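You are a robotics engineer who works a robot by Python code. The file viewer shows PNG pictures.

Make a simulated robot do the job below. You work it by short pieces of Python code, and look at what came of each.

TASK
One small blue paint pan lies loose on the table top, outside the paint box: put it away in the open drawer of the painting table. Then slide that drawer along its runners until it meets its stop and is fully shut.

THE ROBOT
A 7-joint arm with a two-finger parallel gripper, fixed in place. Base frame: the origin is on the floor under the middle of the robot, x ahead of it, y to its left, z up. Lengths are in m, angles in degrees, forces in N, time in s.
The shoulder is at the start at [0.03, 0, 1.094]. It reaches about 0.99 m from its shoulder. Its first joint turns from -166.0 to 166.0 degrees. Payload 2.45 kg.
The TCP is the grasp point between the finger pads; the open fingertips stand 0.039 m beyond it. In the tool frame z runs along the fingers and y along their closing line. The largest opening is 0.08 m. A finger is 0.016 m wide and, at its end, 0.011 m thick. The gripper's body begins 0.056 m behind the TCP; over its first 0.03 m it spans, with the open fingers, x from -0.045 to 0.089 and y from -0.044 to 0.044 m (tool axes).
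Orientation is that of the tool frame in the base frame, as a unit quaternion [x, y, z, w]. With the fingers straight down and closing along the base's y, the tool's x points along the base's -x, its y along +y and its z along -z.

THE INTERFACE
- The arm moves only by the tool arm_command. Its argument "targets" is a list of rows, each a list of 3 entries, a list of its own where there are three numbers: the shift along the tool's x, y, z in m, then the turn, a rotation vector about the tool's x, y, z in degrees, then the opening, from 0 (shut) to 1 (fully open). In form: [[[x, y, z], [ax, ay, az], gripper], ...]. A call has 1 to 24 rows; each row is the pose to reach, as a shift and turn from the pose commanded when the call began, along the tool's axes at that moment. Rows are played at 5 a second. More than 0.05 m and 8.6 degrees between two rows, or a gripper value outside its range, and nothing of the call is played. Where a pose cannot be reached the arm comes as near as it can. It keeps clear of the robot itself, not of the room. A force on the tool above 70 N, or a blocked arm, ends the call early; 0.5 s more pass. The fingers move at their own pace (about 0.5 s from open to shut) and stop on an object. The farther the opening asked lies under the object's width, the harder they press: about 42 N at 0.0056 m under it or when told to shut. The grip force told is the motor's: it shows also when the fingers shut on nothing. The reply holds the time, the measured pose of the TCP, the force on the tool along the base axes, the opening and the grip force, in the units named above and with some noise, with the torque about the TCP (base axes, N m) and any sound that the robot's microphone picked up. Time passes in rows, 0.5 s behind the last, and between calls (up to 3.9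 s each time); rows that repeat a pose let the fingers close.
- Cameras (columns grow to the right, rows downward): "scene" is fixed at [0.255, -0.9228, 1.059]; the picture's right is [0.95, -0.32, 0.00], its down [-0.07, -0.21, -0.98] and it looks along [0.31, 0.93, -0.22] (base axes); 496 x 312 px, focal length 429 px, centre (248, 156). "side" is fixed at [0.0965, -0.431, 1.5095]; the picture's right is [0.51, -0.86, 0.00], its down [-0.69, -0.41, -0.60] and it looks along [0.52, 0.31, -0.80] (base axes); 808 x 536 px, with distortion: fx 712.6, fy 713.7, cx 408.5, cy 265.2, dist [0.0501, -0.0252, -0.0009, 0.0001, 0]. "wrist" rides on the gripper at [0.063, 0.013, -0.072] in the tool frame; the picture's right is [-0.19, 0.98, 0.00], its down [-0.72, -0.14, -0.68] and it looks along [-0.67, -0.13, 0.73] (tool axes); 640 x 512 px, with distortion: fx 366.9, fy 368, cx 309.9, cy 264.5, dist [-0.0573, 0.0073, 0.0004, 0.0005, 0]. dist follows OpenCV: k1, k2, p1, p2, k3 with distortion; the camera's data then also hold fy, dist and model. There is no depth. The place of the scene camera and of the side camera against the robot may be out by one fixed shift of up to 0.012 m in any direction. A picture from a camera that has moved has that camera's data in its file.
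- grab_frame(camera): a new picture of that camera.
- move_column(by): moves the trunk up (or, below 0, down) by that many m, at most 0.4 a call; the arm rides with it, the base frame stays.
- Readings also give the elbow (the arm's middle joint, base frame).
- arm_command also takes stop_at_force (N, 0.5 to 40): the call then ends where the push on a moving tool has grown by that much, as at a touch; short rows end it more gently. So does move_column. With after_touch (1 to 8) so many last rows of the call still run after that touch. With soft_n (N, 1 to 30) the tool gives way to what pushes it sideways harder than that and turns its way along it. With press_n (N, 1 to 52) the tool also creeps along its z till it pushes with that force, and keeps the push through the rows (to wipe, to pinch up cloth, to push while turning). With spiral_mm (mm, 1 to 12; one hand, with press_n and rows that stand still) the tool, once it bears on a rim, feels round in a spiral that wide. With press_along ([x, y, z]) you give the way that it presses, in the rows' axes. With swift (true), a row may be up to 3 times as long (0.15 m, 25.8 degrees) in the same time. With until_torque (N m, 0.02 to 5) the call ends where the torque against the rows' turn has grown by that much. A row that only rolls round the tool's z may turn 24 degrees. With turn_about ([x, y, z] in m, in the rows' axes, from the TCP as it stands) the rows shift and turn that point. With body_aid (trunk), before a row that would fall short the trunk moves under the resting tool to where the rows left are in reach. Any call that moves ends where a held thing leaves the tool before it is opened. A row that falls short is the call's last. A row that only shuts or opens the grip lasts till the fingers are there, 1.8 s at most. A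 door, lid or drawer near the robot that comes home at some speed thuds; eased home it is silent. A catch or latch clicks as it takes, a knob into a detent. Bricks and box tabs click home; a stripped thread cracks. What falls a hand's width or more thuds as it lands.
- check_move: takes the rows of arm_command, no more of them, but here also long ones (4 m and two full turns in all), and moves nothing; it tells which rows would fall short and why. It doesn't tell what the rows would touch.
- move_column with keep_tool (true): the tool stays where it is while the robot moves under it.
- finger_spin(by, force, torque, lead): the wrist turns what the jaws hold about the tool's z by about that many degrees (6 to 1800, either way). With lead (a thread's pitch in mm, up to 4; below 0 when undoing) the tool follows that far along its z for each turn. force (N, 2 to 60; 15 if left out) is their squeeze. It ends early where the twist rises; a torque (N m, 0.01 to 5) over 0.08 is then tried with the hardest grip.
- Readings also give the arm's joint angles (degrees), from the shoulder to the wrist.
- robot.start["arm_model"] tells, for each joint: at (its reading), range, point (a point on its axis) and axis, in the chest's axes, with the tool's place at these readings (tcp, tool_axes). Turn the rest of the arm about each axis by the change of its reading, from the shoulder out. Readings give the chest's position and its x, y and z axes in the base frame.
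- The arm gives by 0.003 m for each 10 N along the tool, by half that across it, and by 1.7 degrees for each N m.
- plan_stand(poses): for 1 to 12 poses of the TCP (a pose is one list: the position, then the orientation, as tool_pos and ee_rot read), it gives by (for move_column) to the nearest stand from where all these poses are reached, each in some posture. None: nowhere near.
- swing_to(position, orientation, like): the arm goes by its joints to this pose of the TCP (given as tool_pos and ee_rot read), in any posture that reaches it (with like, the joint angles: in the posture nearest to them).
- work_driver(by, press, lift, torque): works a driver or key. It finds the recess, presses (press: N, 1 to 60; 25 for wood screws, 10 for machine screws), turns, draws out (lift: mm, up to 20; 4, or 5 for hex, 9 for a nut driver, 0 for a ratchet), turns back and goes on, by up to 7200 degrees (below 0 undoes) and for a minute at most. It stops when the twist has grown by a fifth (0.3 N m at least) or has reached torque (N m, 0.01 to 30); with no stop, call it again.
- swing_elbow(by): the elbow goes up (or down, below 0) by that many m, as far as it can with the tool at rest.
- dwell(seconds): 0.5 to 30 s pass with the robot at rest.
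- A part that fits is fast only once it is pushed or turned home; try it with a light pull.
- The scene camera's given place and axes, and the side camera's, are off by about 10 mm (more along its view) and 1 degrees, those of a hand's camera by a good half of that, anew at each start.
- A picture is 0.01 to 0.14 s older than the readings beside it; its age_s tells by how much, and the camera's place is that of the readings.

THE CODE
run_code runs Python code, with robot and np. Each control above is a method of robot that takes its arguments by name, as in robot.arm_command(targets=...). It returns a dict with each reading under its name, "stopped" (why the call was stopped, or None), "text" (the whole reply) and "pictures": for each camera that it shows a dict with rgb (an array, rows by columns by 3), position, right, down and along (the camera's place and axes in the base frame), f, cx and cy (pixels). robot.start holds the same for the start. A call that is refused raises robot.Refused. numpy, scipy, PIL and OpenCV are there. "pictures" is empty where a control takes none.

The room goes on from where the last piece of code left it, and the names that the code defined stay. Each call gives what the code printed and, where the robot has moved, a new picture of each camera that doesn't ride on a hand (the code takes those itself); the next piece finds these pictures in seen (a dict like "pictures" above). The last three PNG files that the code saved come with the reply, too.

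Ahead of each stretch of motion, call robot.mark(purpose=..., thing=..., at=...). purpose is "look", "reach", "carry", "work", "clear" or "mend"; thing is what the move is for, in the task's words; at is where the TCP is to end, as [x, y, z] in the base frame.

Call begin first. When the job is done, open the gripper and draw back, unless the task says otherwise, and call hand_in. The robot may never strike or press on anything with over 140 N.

Request:
begin()

```text
The code runs in /workdir/runs/start0.
clock: 0.0
tool_pos: [0.5354, -0.2494, 1.0001]
ee_rot: [0.0, 1.0, 0.001, 0.001]
force: [0.0, -0.1, 0.7]
ft_torque: [-0.02, 0.02, 0.02]
opening: 0.0801
gripper_force: 0.1
joint angles: [32.7, 32.7, 8.7, 97.4, -6.0, 50.3, -21.4]
elbow: [0.2427, -0.1292, 1.4135]
trunk travel left (down, up): [-0.122, 0.418]
chest position: [0.0009, 0.0004, 1.0925]
chest axes: [[1.0, -0.0002, -0.0003], [0.0002, 1.0, 0.0001], [0.0003, -0.0001, 1.0]]
at 0 s; pictures: scene, side
```

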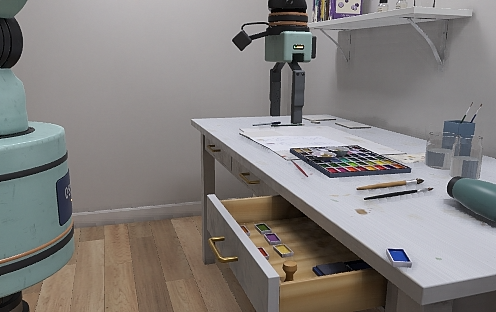

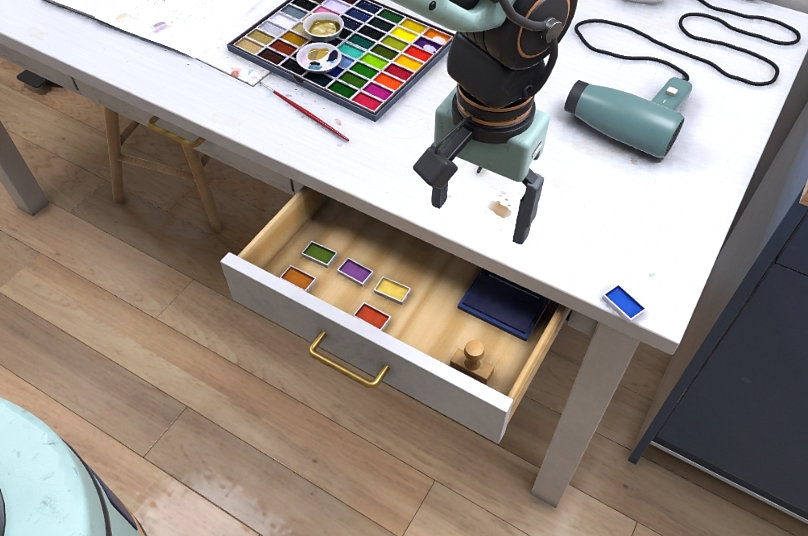

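```python
from PIL import Image
import cv2
s=robot.start
print({k:v for k,v in s.items() if k not in('pictures','text')})
for k,p in s['pictures'].items():
    print(k,{a:b for a,b in p.items() if a!='rgb'})
w=robot.grab_frame(camera='wrist')
print(w.keys())
p=w['pictures']['wrist'];print({a:b for a,b in p.items() if a!='rgb'})
Image.fromarray(p['rgb']).save('w.png')
Image.fromarray(s['pictures']['scene']['rgb']).resize((496*3,312*3),Image.LANCZOS).save('a.png')
Image.fromarray(s['pictures']['side']['rgb']).resize((808*2,536*2),Image.LANCZOS).save('b.png')
```

```text
{'stopped': None, 'clock': 0.0, 'tool_pos': [0.5354, -0.2494, 1.0001], 'ee_rot': [0.0, 1.0, 0.001, 0.001], 'force': [0.0, -0.1, 0.7], 'ft_torque': [-0.02, 0.02, 0.02], 'opening': 0.0801, 'gripper_force': 0.1, 'joint angles': [32.7, 32.7, 8.7, 97.4, -6.0, 50.3, -21.4], 'elbow': [0.2427, -0.1292, 1.4135], 'trunk travel left (down, up)': [-0.122, 0.418], 'chest position': [0.0009, 0.0004, 1.0925], 'chest axes': [[1.0, -0.0002, -0.0003], [0.0002, 1.0, 0.0001], [0.0003, -0.0001, 1.0]], 'arm_model': {'at': [32.66, 32.7, 8.74, 97.4, -6.02, 50.33, -21.43], 'range': [[-164.0, 164.0], [-84.0, 118.0], [-147.0, 147.0], [2.0, 147.0], [-164.0, 164.0], [-115.0, 115.0], [-172.0, 172.0]], 'point': [[0.0297, 0.0001, -0.1728], [0.0297, 0.0001, 0.0003], [0.085, -0.0354, 0.1027], [0.2449, -0.1308, 0.3206], [0.3527, -0.1776, 0.2745], [0.5353, -0.249, 0.1121], [0.5354, -0.249, 0.0421]], 'axis': [[0.0003, -0.0001, -1.0], [0.5396, 0.8419, 0.0001], [0.4545, -0.2915, 0.8417], [0.4258, 0.9011, 0.0821], [0.7173, -0.2808, -0.6376], [0.3655, 0.9308, 0.0013], [0.0014, 0.0008, -1.0]], 'slides': [False, False, False, False, False, False, False], 'tcp': [0.5356, -0.2489, -0.0915], 'tool_axes': [[-1.0, 0.0002, -0.0014], [0.0002, 1.0, 0.0008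], [0.0014, 0.0008, -1.0]]}}
scene {'position': array([ 0.255 , -0.9228,  1.059 ]), 'right': array([ 0.9483, -0.3175,  0.    ]), 'down': array([-0.0689, -0.2057, -0.9762]), 'along': array([ 0.3099,  0.9257, -0.2169]), 'f': 428.6, 'cx': 248.0, 'cy': 156.0, 'age_s': 0.035}
wrist {'position': array([ 0.4727, -0.2348,  1.0727]), 'right': array([ 1.946e-01,  9.809e-01, -4.000e-04]), 'down': array([ 0.7168, -0.1419,  0.6826]), 'along': array([ 0.6696, -0.1331, -0.7307]), 'f': 366.9, 'cx': 309.9, 'cy': 264.5, 'fy': 368.0, 'dist': array([-0.0573,  0.0073,  0.0004,  0.0005,  0.    ]), 'model': 'radial', 'age_s': 0.042}
side {'position': array([ 0.0965, -0.431 ,  1.5095]), 'right': array([ 0.5119, -0.859 ,  0.    ]), 'down': array([-0.6866, -0.4092, -0.601 ]), 'along': array([ 0.5163,  0.3076, -0.7993]), 'f': 712.6, 'cx': 408.5, 'cy': 265.2, 'fy': 713.7, 'dist': array([ 0.0501, -0.0252, -0.0009,  0.0001,  0.    ]), 'model': 'radial', 'age_s': 0.044}
dict_keys(['stopped', 'text', 'taken', 'pictures'])
{'position': array([ 0.4727, -0.2348,  1.0727]), 'right': array([ 1.946e-01,  9.809e-01, -4.000e-04]), 'down': array([ 0.7168, -0.1419,  0.6826]), 'along': array([ 0.6696, -0.1331, -0.7307]), 'f': 366.9, 'cx': 309.9, 'cy': 264.5, 'fy': 368.0, 'dist': array([-0.0573,  0.0073,  0.0004,  0.0005,  0.    ]), 'model': 'radial', 'age_s': 0.042}
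at 0 s; pictures: w.png, a.png, b.png
```

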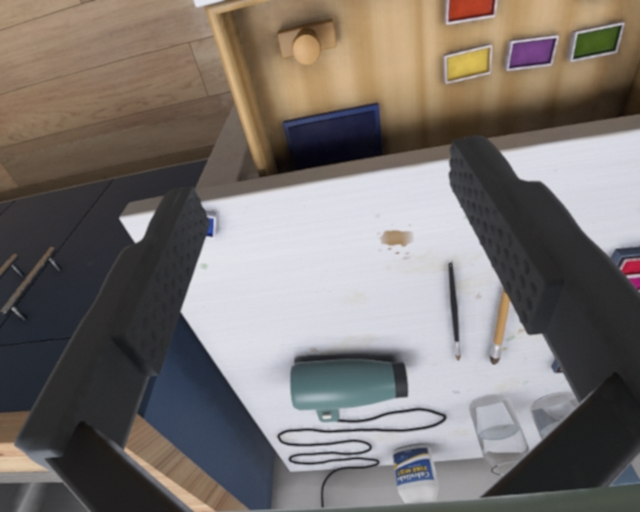

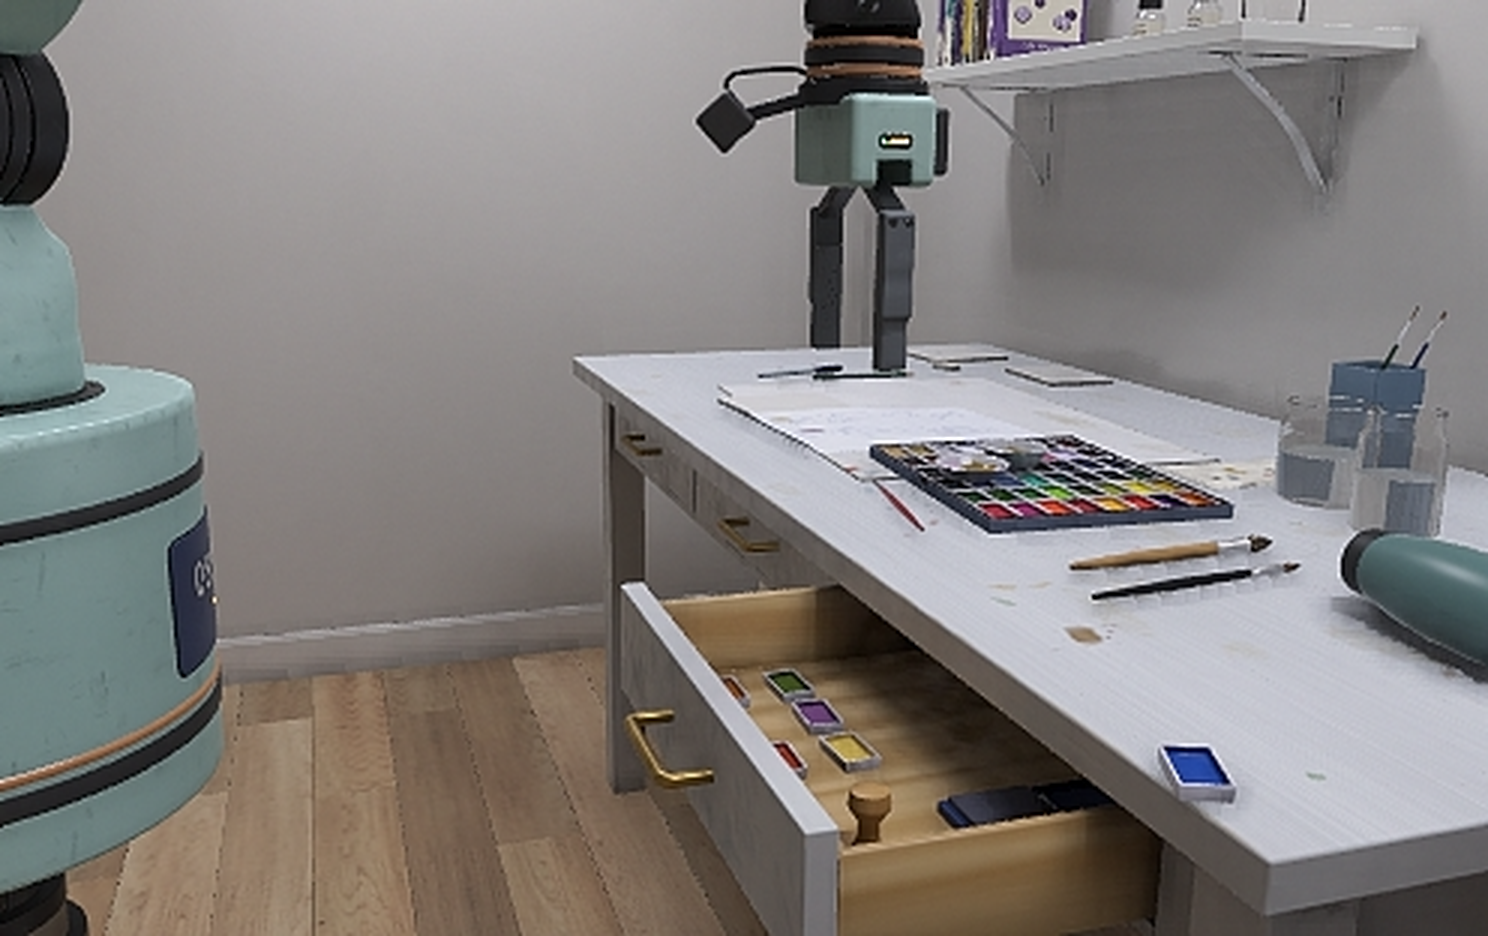

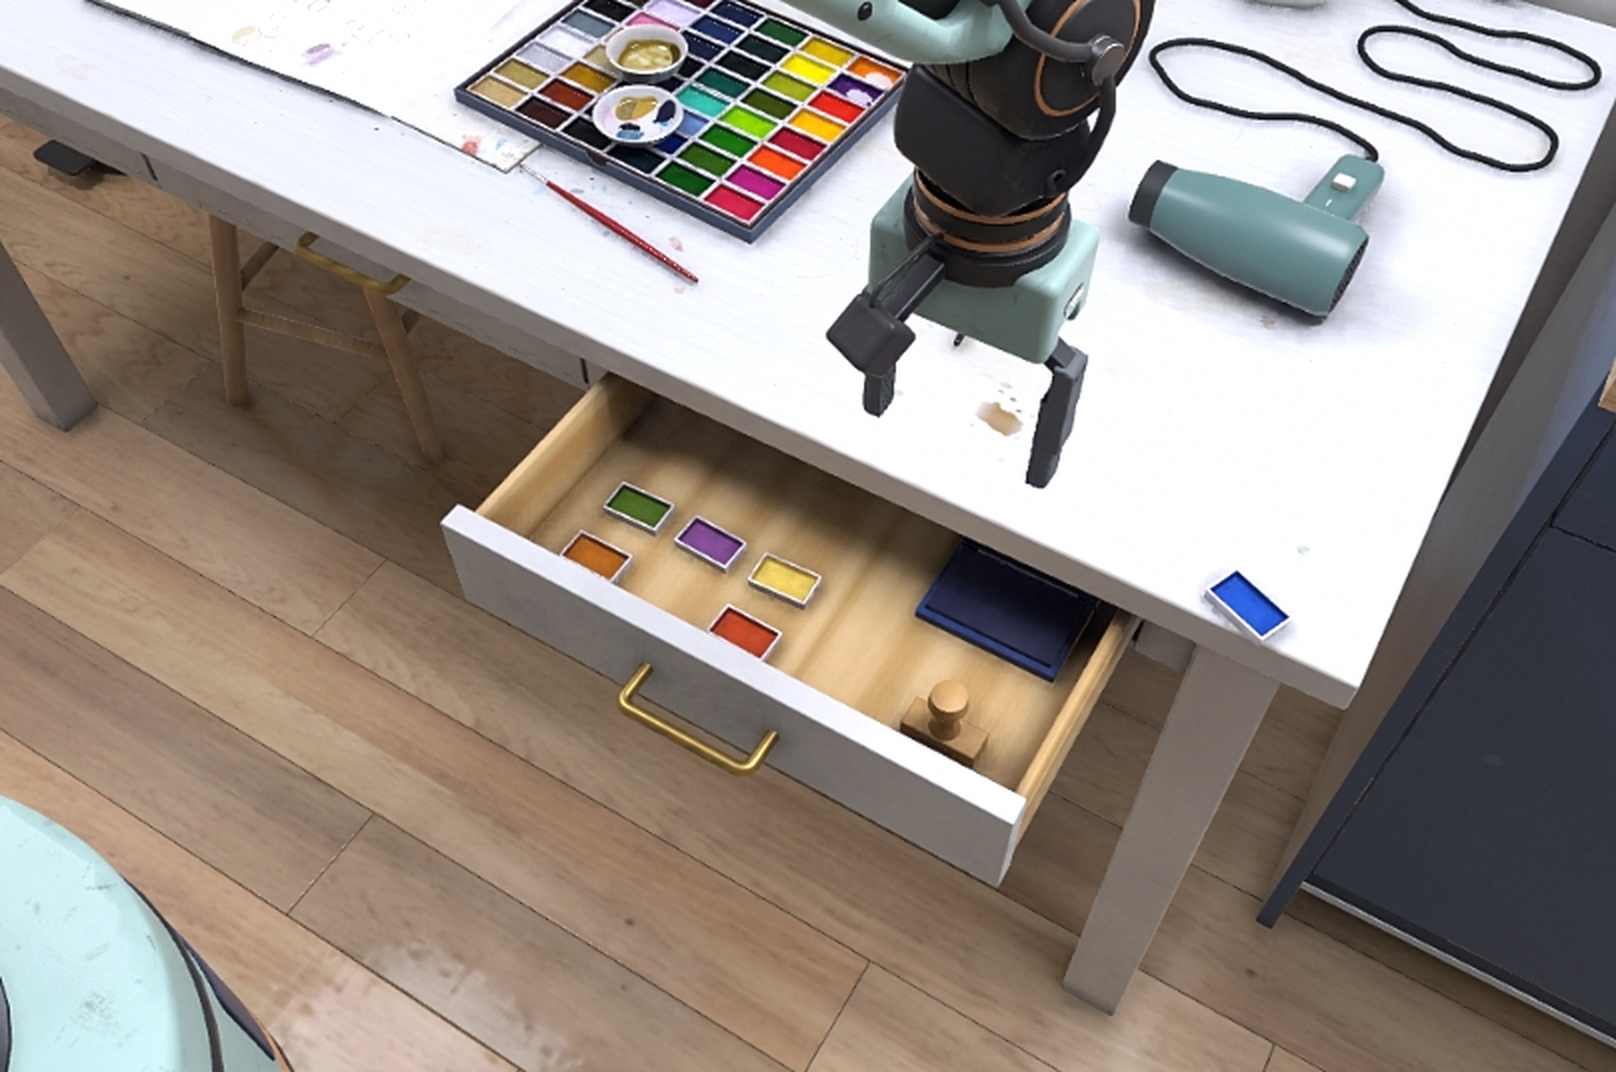

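```python
from PIL import ImageDraw
from scipy.spatial.transform import Rotation as R
def avg(cam,n=6):
    ps=[robot.grab_frame(camera=cam)['pictures'][cam] for i in range(n)]
    p=dict(ps[-1]);p['rgb']=np.mean([q['rgb'].astype(float) for q in ps],0).round().astype(np.uint8)
    for k in('position','right','down','along'): p[k]=np.mean([q[k] for q in ps],0)
    return p
P0={c:avg(c) for c in('scene','side','wrist')}
def KD(p):
    return np.array([[p['f'],0,p['cx']],[0,p.get('fy',p['f']),p['cy']],[0,0,1.]]),np.array(p.get('dist',np.zeros(5)),float)
def RM(p): return np.array([p['right'],p['down'],p['along']],float)
def ray(p,uv):
    K,D=KD(p);n=cv2.undistortPoints(np.array([[uv]],float),K,D)[0,0]
    d=RM(p).T@np.r_[n,1];return np.array(p['position'],float),d/np.linalg.norm(d)
def proj(p,X):
    K,D=KD(p);c=(np.atleast_2d(X)-p['position'])@RM(p).T
    return cv2.projectPoints(c.astype(float),np.zeros(3),np.zeros(3),K,D)[0].reshape(-1,2)
def onz(p,uv,z):
    o,d=ray(p,uv);return o+d*(z-o[2])/d[2]
def tri(*obs):
    A=np.zeros((3,3));b=np.zeros(3)
    for p,uv in obs:
        o,d=ray(p,uv);M=np.eye(3)-np.outer(d,d);A+=M;b+=M@o
    X=np.linalg.solve(A,b);return X,[np.round(proj(p,X)[0]-uv,1) for p,uv in obs]
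def crop(p,x0,y0,x1,y1,sc=8,step=10,pts=None):
    im=Image.fromarray(p['rgb']).crop((x0,y0,x1,y1)).resize(((x1-x0)*sc,(y1-y0)*sc),Image.BICUBIC)
    d=ImageDraw.Draw(im)
    for x in range((x0//step+1)*step,x1,step):
        X=(x-x0+.5)*sc;d.line([(X,0),(X,8)],fill=(255,0,0));d.text((X+2,8),str(x),fill=(255,0,0))
        for y in range((y0//step+1)*step,y1,step):
            Y=(y-y0+.5)*sc;d.ellipse([X-1,Y-1,X+1,Y+1],fill=(255,0,0))
    for y in range((y0//step+1)*step,y1,step):
        Y=(y-y0+.5)*sc;d.line([(0,Y),(8,Y)],fill=(255,0,0));d.text((10,Y-4),str(y),fill=(255,0,0))
    if pts is not None:
        for u,v in pts:
            X=(u-x0+.5)*sc;Y=(v-y0+.5)*sc;d.ellipse([X-3,Y-3,X+3,Y+3],outline=(0,255,0))
    return im
def hcat(*ims):
    o=Image.new('RGB',(sum(i.width for i in ims),max(i.height for i in ims)));x=0
    for i in ims:o.paste(i,(x,0));x+=i.width
    return o
hcat(crop(P0['scene'],375,235,445,312,10),crop(P0['side'],595,275,690,360,9)).save('a.png')
hcat(crop(P0['scene'],195,180,400,312,7)).save('b.png')
hcat(crop(P0['side'],210,170,590,450,4,20)).save('c.png')
```

```text
at 0 s; pictures: a.png, b.png, c.png
```

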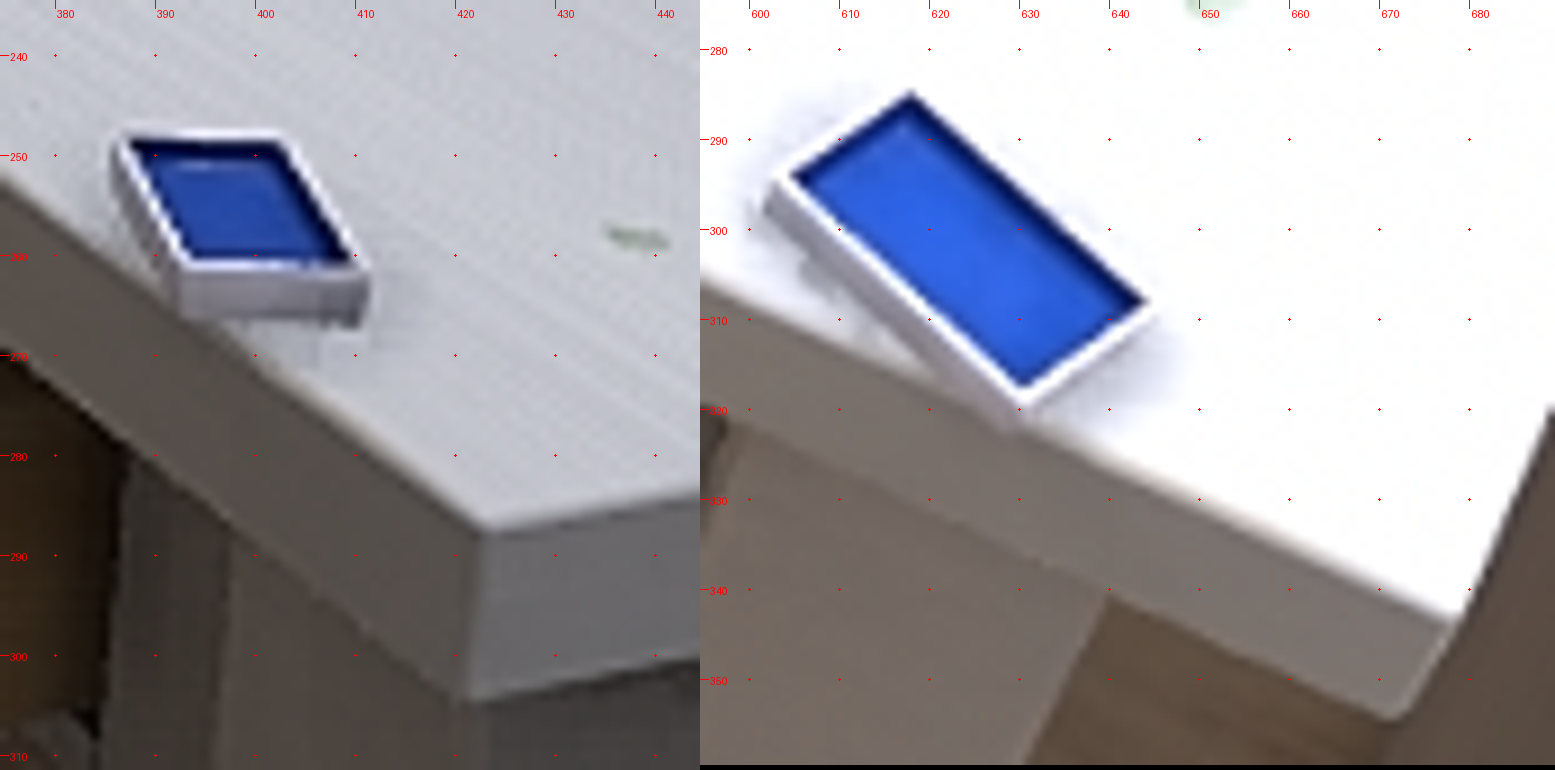

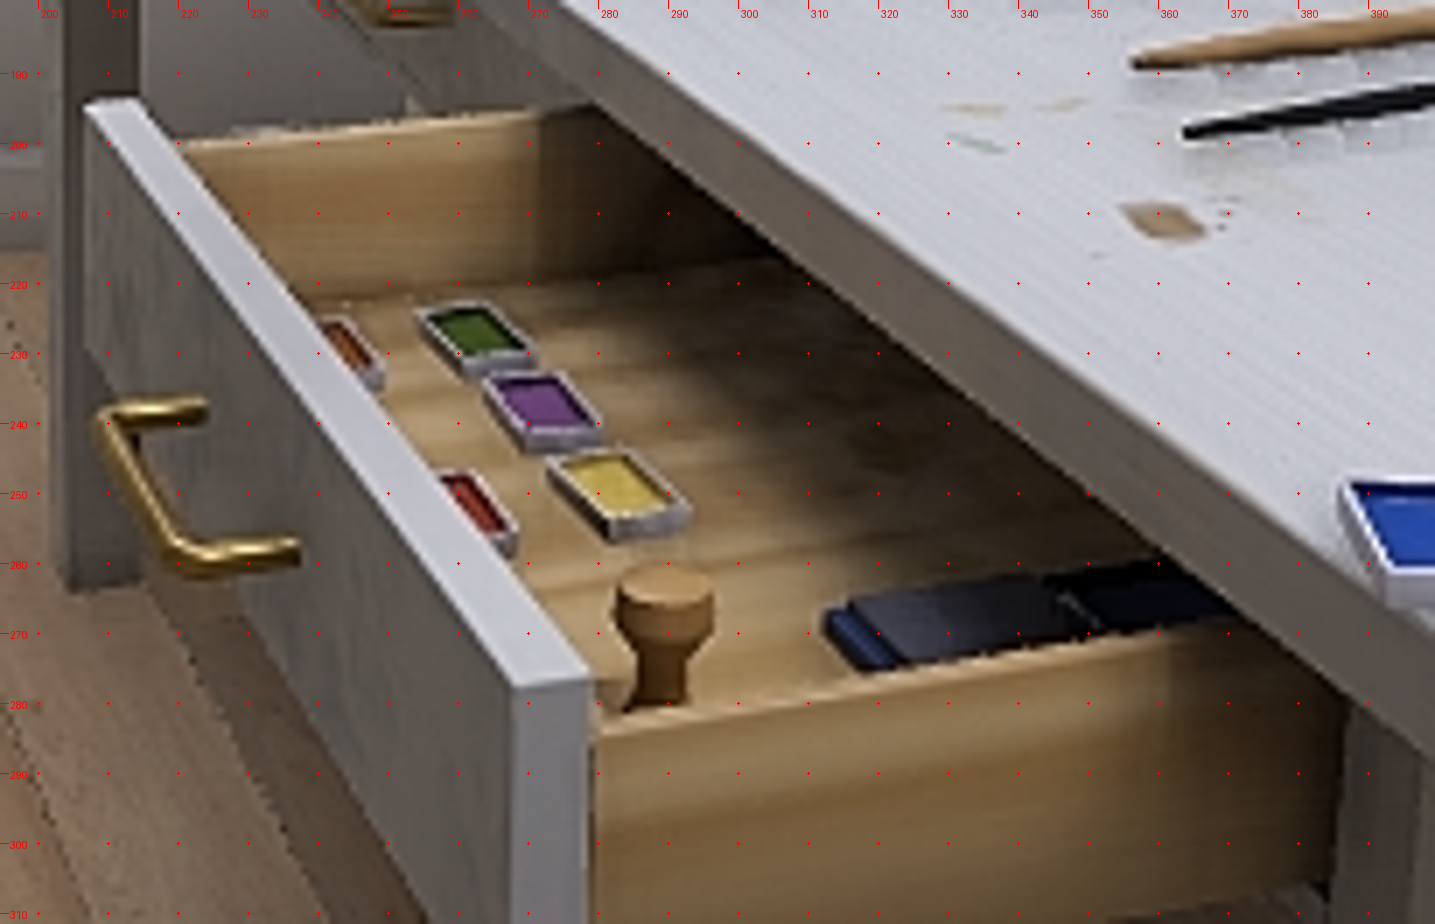

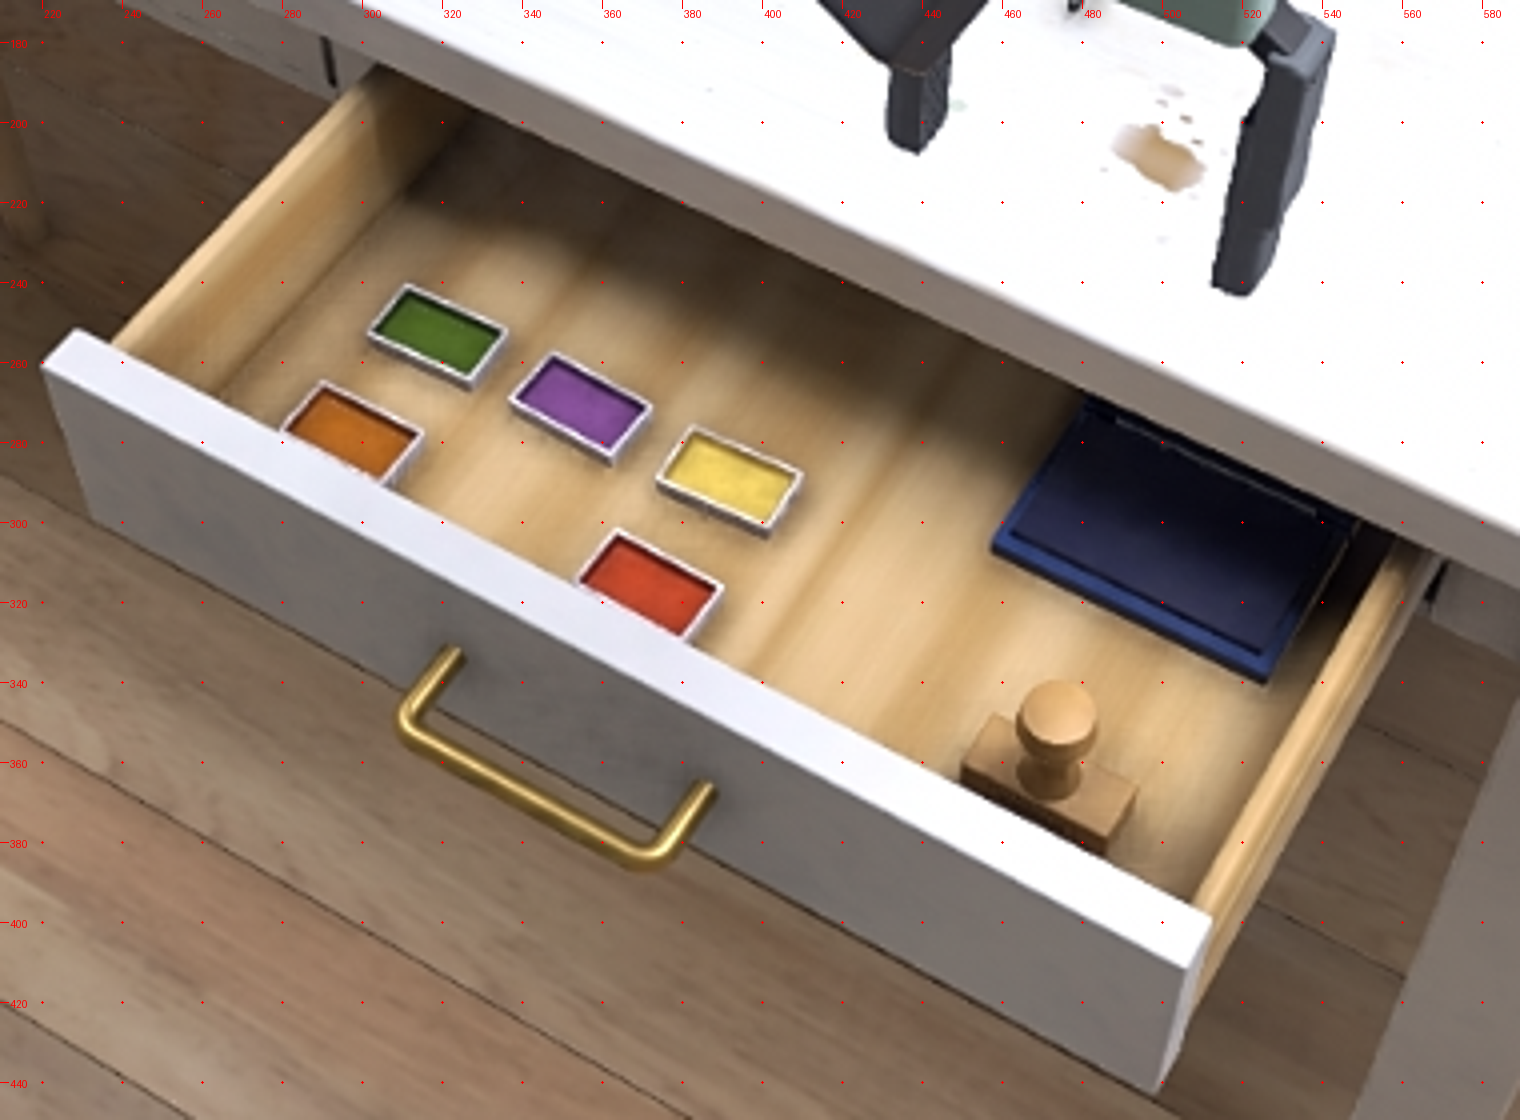

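```python
crop(P0['wrist'],100,0,440,290,4,20).save('a.png')
crop(P0['wrist'],370,0,640,380,4,20).save('b.png')
hcat(crop(P0['scene'],225,20,325,135,8),crop(P0['side'],410,140,550,260,6)).save('c.png')
T=np.array(s['tool_pos'])
for c in('scene','side','wrist'):
    print(c,proj(P0[c],[T+[0,.0455,-.039],T+[0,-.0455,-.039]]))
```

```text
scene [[268.86033294 116.31693097]
 [289.37242222 123.10564205]]
side [[437.21891751 202.32174493]
 [517.29235048 237.42708525]]
wrist [[439.13106335 156.07360574]
 [180.84751491 201.5807278 ]]
at 0 s; pictures: a.png, b.png, c.png
```

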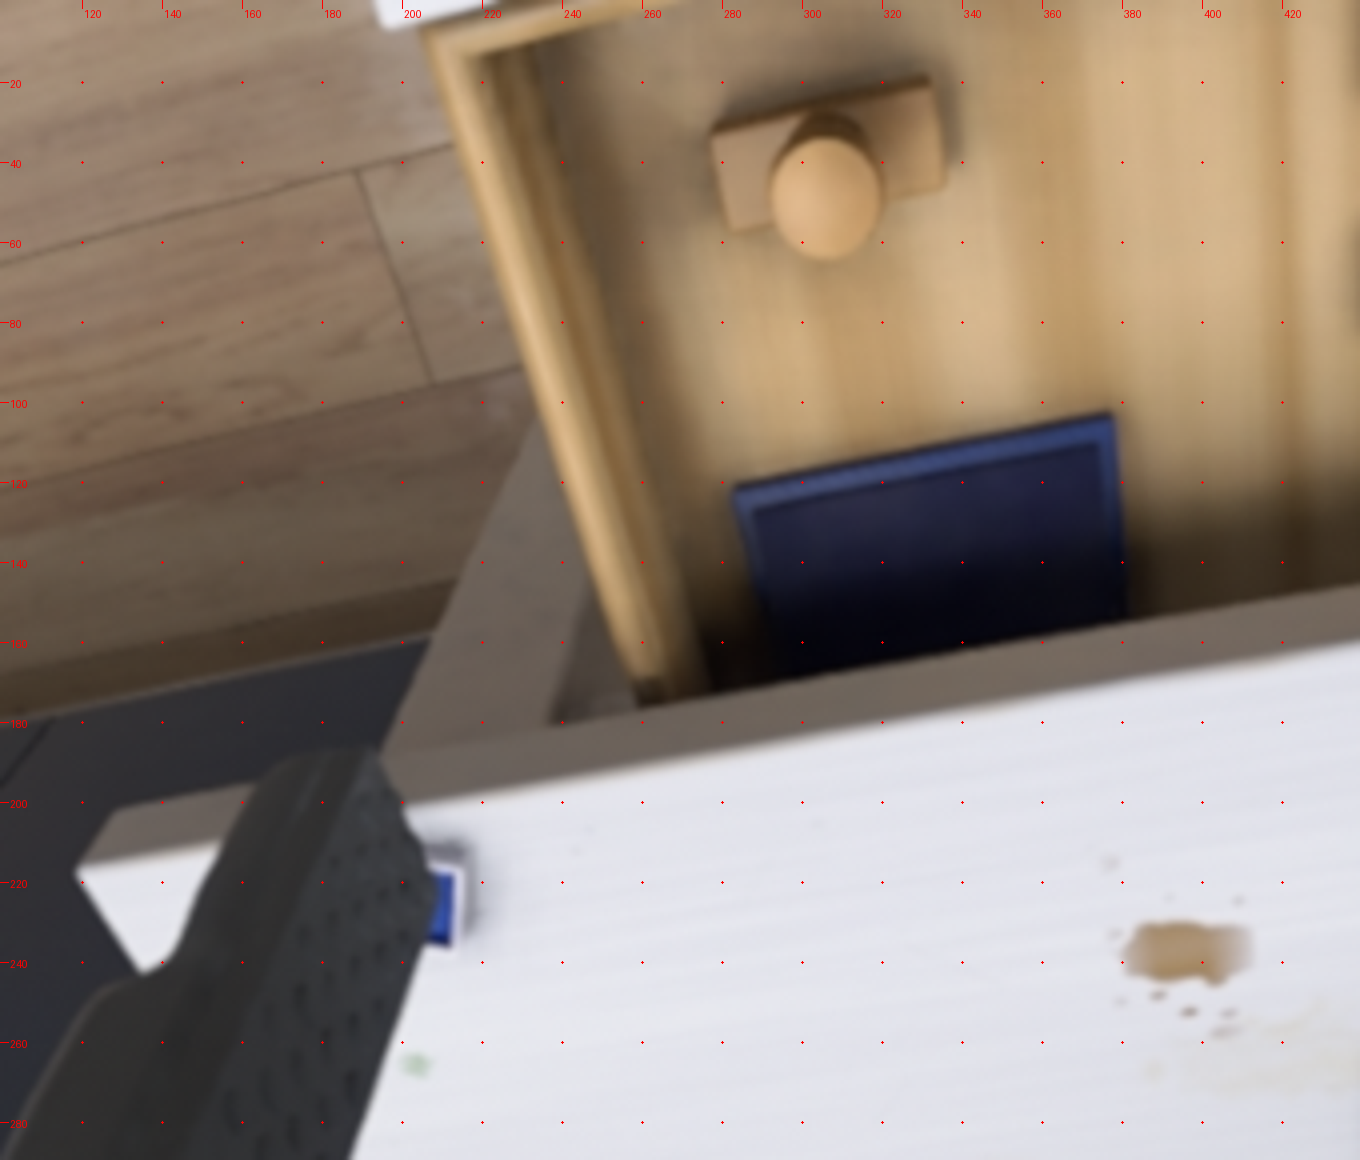

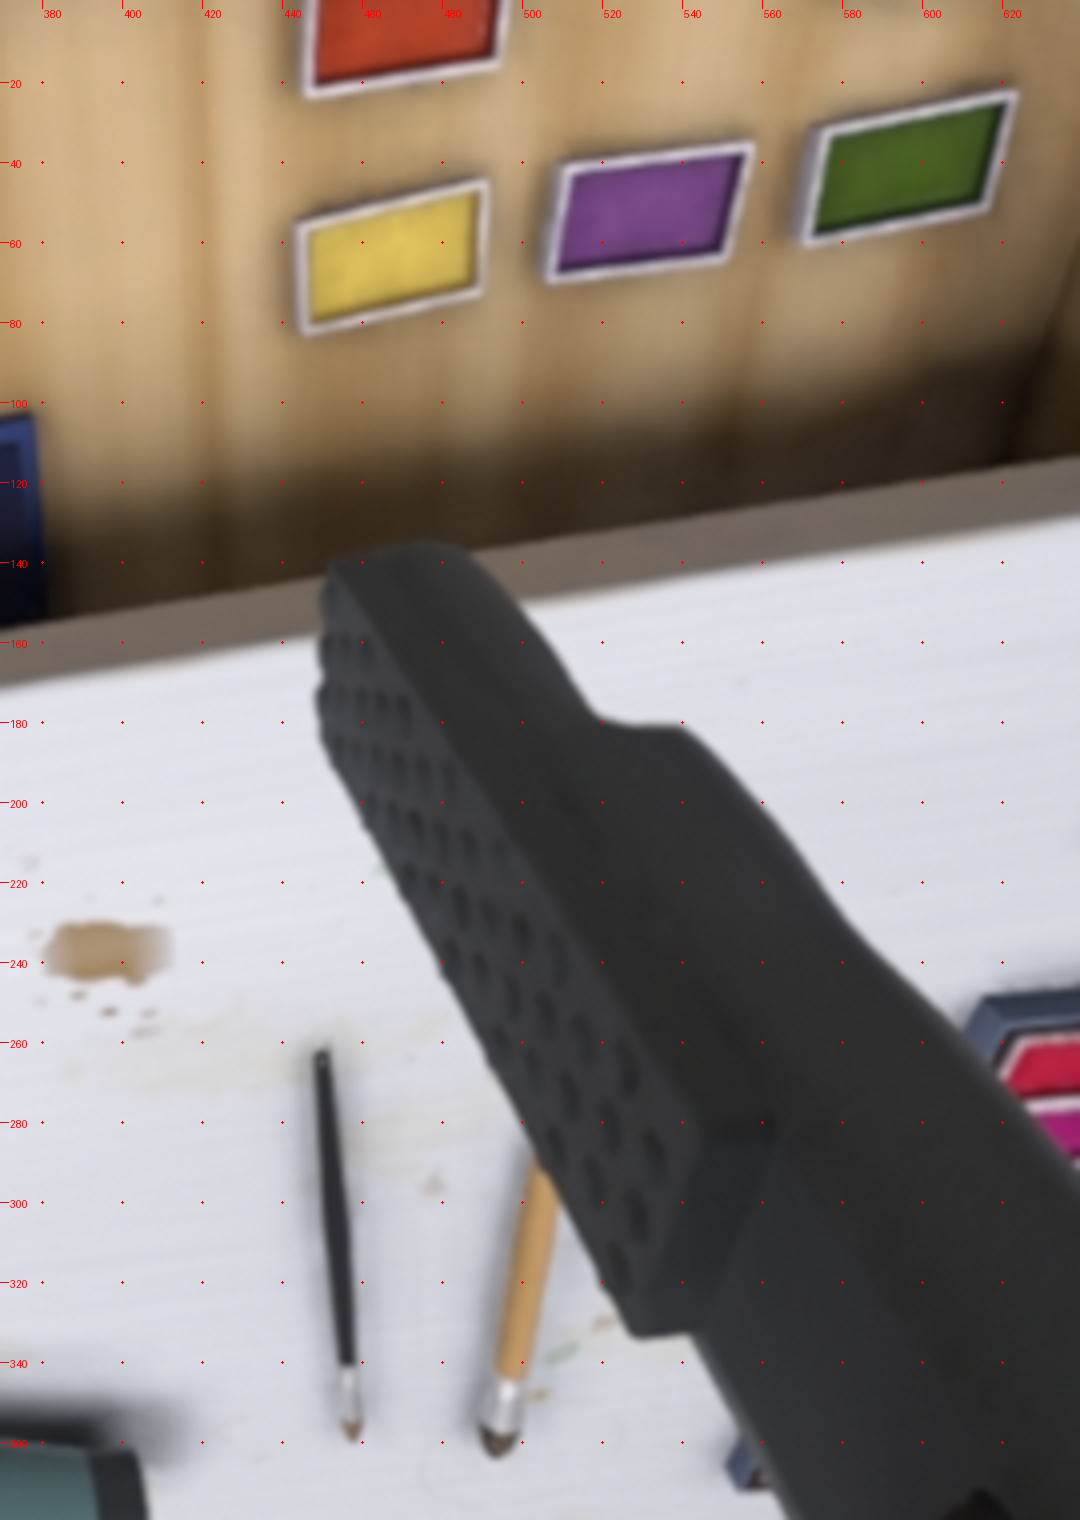

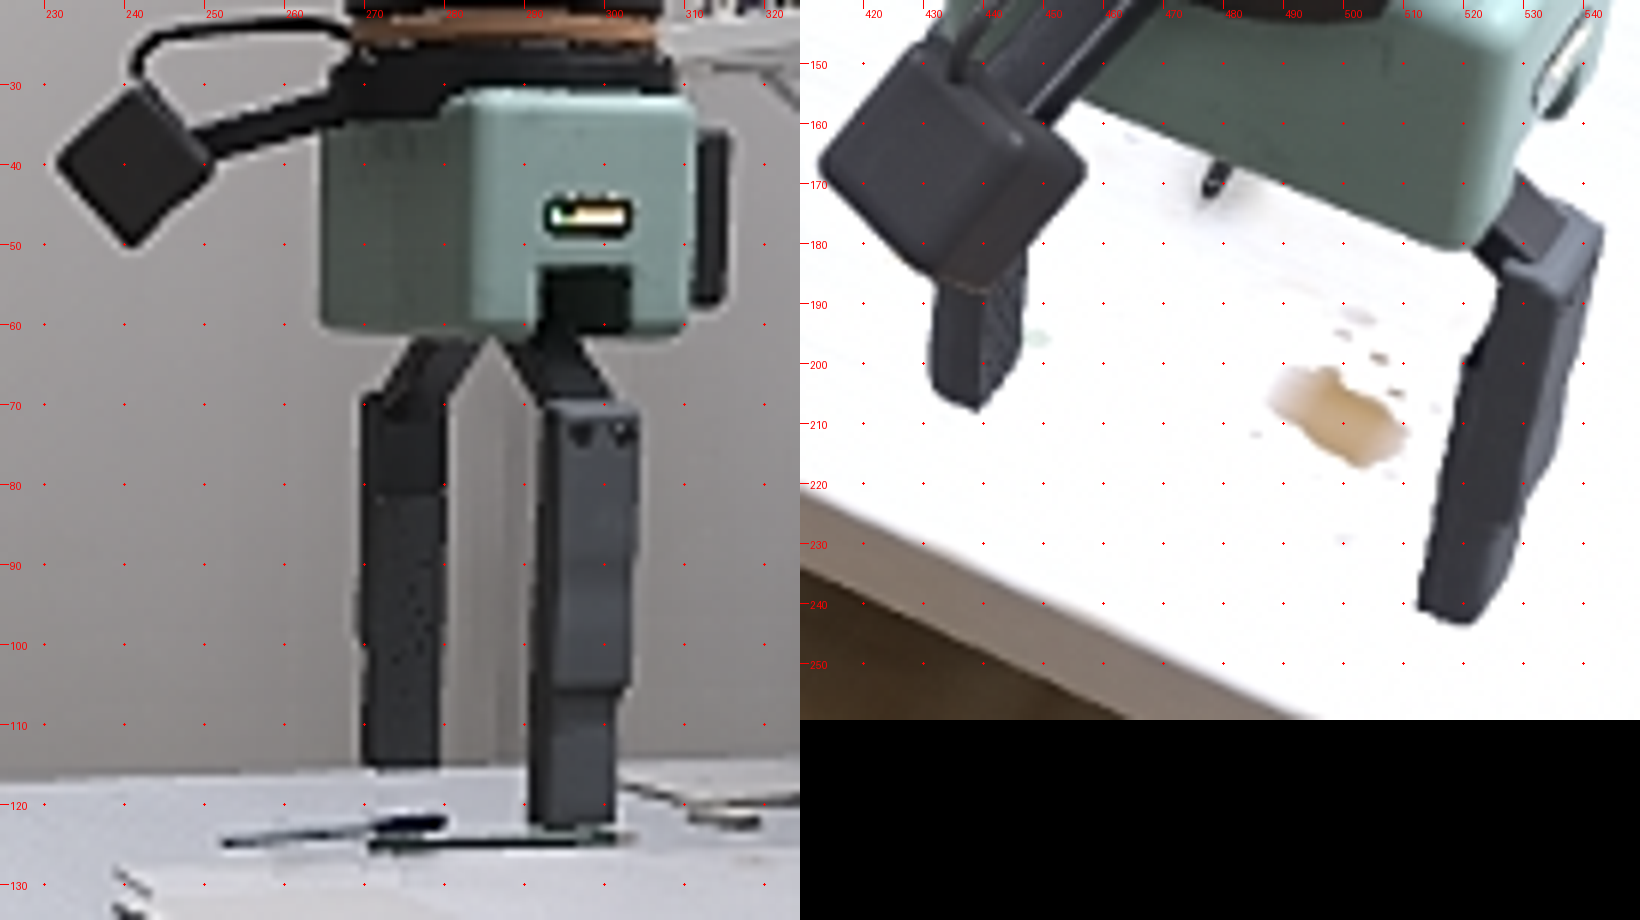

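```python
from scipy.optimize import least_squares
N=None
OB={
'tc':[(422.7,287.3),(678.5,343.5),(118.5,217.3)],
'tcb':[(421,304.7),(672,354.5),(128.5,202)],
'gs':[(438.2,258.3),(651.7,274.7),(203.5,265.5)],
'st':[(361,211),(499.3,209),(396.5,237.3)],
's1':[(369.7,209.8),(506,199),(396.7,252.3)],
's2':[(369,211.8),(508.8,204.8),(389,248.2)],
'br':[(363.5,198.5),(477.3,172),(450,262)],
'ye':[(282.5,248.7),(391.8,288.7),(467.7,63.5)],
'pu':[(271.7,237),(354.6,270.3),(531.7,52.3)],
'gr':[(262.3,226.7),(318.8,252.3),(596,41.3)],
'stamp':[(289.3,263),(473.6,347.5),(306,50)],
'ink1':[(312.5,267.5),(457.5,305.5),(377.5,103)],
'ink2':[N,(526,338.5),(283,121.5)],
'dri':[(278.5,276.2),(512.3,399),(195.5,7)],
'dro':[(267.7,277.3),(505.7,411.3),N],
'dlo':[(206.5,194.3),(219.7,260.7),N],
'dli':[(214,193.7),(228,251.5),N],
'dlb':[(206.8,229),(232.5,299),N],
'hlb':[(223,238),(323,332.5),N],
'hrb':[(236.3,258),(386.5,366.3),N],
'hl':[(209.8,239.3),(310,350),N],
'hr':[(221,259.8),(371.5,385),N],
'A':[(387.2,248.5),(604.5,294),(213,217.7)],
'B':[(402.5,248.7),(618,284.7),(212.3,236)],
'C':[(409.8,260.7),(644.3,308),N],
'D':[(393.5,260.3),(630.5,317.8),N],
}
cams=['scene','side','wrist']
obs=[(k,c,P0[c],uv) for k,v in OB.items() for c,uv in zip(cams,v) if uv is not None]
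fixed=[('scene',P0['scene'],T+[0,-.0455,-.039],(296,122.5),1.),('scene',P0['scene'],T+[0,.0455,-.039],(274.5,115.3),1.),
('side',P0['side'],T+[-.007,-.0445,-.039],(516.7,242.5),1.),('side',P0['side'],T+[-.007,.0445,-.039],(435.3,206.5),1.),
('wrist',P0['wrist'],T+[-.007,.04,-.039],(452,141),3.),('wrist',P0['wrist'],T+[-.007,-.04,-.039],(193,187),3.)]
def corr(p,e):
    q=dict(p);M=RM(p);q['position']=np.array(p['position'])+M.T@e[:3]
    M2=(M.T@R.from_rotvec(e[3:]).as_matrix()).T
    q['right'],q['down'],q['along']=M2;return q
levels=[['tc','gs','st','s1','s2'],['ye','pu','gr'],['dri','dro','dlo','dli'],['A','B','C','D'],['hlb','hrb','hl','hr']]
def bundle(obs,fixed,levels):
    names=sorted({o[0] for o in obs})
    X0=np.array([tri(*[(o[2],o[3]) for o in obs if o[0]==n])[0] for n in names])
    def res(x):
        E={c:x[6*i:6*i+6] for i,c in enumerate(cams)};X=dict(zip(names,x[18:].reshape(-1,3)));r=[]
        for n,c,p,uv in obs:r+=list((proj(corr(p,E[c]),X[n])[0]-uv)/.7)
        for c,p,Y,uv,sg in fixed:r+=list((proj(corr(p,E[c]),Y)[0]-uv)/sg)
        for c in cams:
            k=.55 if c=='wrist' else 1
            r+=list(E[c][:3]/(.009*k))+list(E[c][3:]/np.radians(.8*k))
        for L in levels:
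            z=np.array([X[n][2] for n in L]);r+=list((z-z.mean())/.0007)
        return np.array(r)
    o=least_squares(res,np.r_[np.zeros(18),X0.ravel()],x_scale=.01,loss='soft_l1')
    E={c:o.x[6*i:6*i+6] for i,c in enumerate(cams)};X=dict(zip(names,o.x[18:].reshape(-1,3)))
    print('cost',o.cost,'n',len(o.fun))
    for c in cams:print(c,(E[c][:3]*1000).round(1),np.degrees(E[c][3:]).round(2))
    for n in names:print(n,X[n].round(4),[list((proj(corr(p,E[c]),X[n])[0]-uv).round(1).tolist()) for m,c,p,uv in obs if m==n])
    for c,p,Y,uv,sg in fixed:print(c,(proj(corr(p,E[c]),Y)[0]-uv).round(1))
    return E,X
E,X=bundle(obs,fixed,levels)
```

```text
cost 11.400858984467245 n 184
scene [-4.4 -5.5 11.1] [-0.53 -0.28 -0.54]
side [-1.3  0.1  7.5] [ 0.03  0.05 -0.17]
wrist [-4.4 -2.5  7.5] [ 0.42 -0.28 -0.15]
A [ 0.6645 -0.3781  0.7662] [[-0.2, -0.4], [0.2, 0.1], [0.0, 0.1]]
B [ 0.6863 -0.3873  0.7663] [[-0.2, -0.1], [0.1, 0.2], [0.1, 0.3]]
C [ 0.6694 -0.4273  0.7667] [[0.2, 0.4], [-0.2, 0.0]]
D [ 0.6473 -0.418   0.7665] [[0.0, 0.1], [-0.1, -0.0]]
br [ 0.775  -0.1411  0.7618] [[0.2, -0.1], [-0.1, -0.1], [-0.1, -0.1]]
dlb [0.4771 0.0984 0.6308] [[0.0, -0.0], [-0.0, 0.0]]
dli [0.4961 0.0984 0.7238] [[-0.4, -0.0], [0.1, -0.1]]
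dlo [0.4775 0.0978 0.7239] [[-0.0, 0.1], [-0.0, -0.0]]
dri [ 0.4963 -0.3377  0.7238] [[0.4, -0.4], [0.3, 0.2], [0.2, -0.2]]
dro [ 0.4777 -0.3375  0.724 ] [[0.2, 0.1], [-0.1, 0.1]]
gr [0.6035 0.0304 0.6484] [[0.1, 0.1], [0.1, 0.2], [0.1, 0.1]]
gs [ 0.731  -0.4178  0.7574] [[0.1, 0.1], [-0.1, -0.0], [-0.0, -0.0]]
hl [ 0.4458 -0.0703  0.6779] [[-0.2, 0.2], [0.0, -0.1]]
hlb [ 0.4764 -0.0696  0.6779] [[0.3, -0.3], [-0.1, 0.2]]
hr [ 0.4446 -0.1683  0.6778] [[-0.4, -0.0], [0.2, -0.2]]
hrb [ 0.4767 -0.1704  0.6779] [[0.5, -0.0], [-0.2, 0.2]]
ink1 [ 0.6281 -0.196   0.6466] [[-0.5, 0.1], [-0.1, 0.0], [-0.1, 0.3]]
ink2 [ 0.6277 -0.3043  0.6479] [[-0.2, 0.1], [-0.1, 0.2]]
pu [ 0.6035 -0.0346  0.6484] [[0.1, 0.0], [-0.1, -0.1], [-0.1, -0.1]]
s1 [ 0.753  -0.1988  0.7575] [[0.3, 0.3], [0.1, 0.0], [0.2, -0.2]]
s2 [ 0.7455 -0.2069  0.7573] [[0.1, 0.1], [0.2, -0.1], [0.1, -0.2]]
st [ 0.7319 -0.1985  0.7573] [[-0.1, 0.2], [-0.1, -0.3], [-0.2, -0.0]]
stamp [ 0.5491 -0.2601  0.7   ] [[0.3, 0.0], [0.5, -0.2], [0.2, -0.4]]
tc [ 0.6496 -0.4801  0.7568] [[-0.0, -0.5], [0.2, -0.3], [-0.2, -0.2]]
tcb [ 0.6499 -0.48    0.729 ] [[-0.2, 0.2], [-0.2, 0.1], [-0.1, 0.5]]
ye [ 0.6034 -0.0998  0.6484] [[-0.1, -0.1], [-0.1, -0.0], [-0.1, 0.0]]
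scene [-0.7  0. ]
scene [-0.3 -0.2]
side [-1.5 -0.4]
side [0.6 0.4]
wrist [-5.5  1. ]
wrist [1.8 0.1]
at 0 s; pictures: none, as the robot has not moved
```

```python
C0={c:corr(P0[c],E[c]) for c in cams}
hcat(crop(P0['scene'],195,125,285,205,9),crop(P0['side'],130,95,225,170,8)).save('a.png')
RD=R.from_quat([0,1,0,0])
def ori(yaw=0,tilt=0): # tilt>0: fingers point ahead
    return R.from_euler('z',yaw,degrees=True)*R.from_euler('y',-tilt,degrees=True)*RD
cur={'p':np.array(s['tool_pos']),'r':R.from_quat(s['ee_rot']),'g':1.}
def rel(p,r,g):
    return [cur['r'].inv().apply(np.array(p)-cur['p']).tolist(),(cur['r'].inv()*r).as_rotvec(degrees=True).tolist(),float(g)]
pan=np.mean([X[k] for k in 'ABCD'],0);ax=(X['A']+X['B']-X['C']-X['D'])/2
yaw=-np.degrees(np.arctan2(ax[0],ax[1]));print(pan,yaw)
rows=[rel([pan[0],pan[1],.85],ori(yaw),.8),rel([pan[0],pan[1],.80],ori(yaw),.8),rel([pan[0],pan[1],.85],ori(yaw),.8),
rel([.575,-.175,.83],ori(0),.8),rel([.575,-.175,.68],ori(0),.8),rel([.575,-.175,.80],ori(0),.8),rel([.40,-.12,.80],ori(0,20),0),rel([.40,-.12,.71],ori(0,20),0),rel([.63,-.12,.71],ori(0,20),0)]
print(robot.check_move(targets=rows)['text'])
print(robot.plan_stand(poses=[[pan[0],pan[1],.80]+ori(yaw).as_quat().tolist(),[.575,-.175,.68]+ori(0).as_quat().tolist()])['text'])
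```

```text
[ 0.66687771 -0.40268524  0.76641285] -23.148965270829798
every row is in reach
by: None
at 0 s; pictures: scene, side, a.png
```

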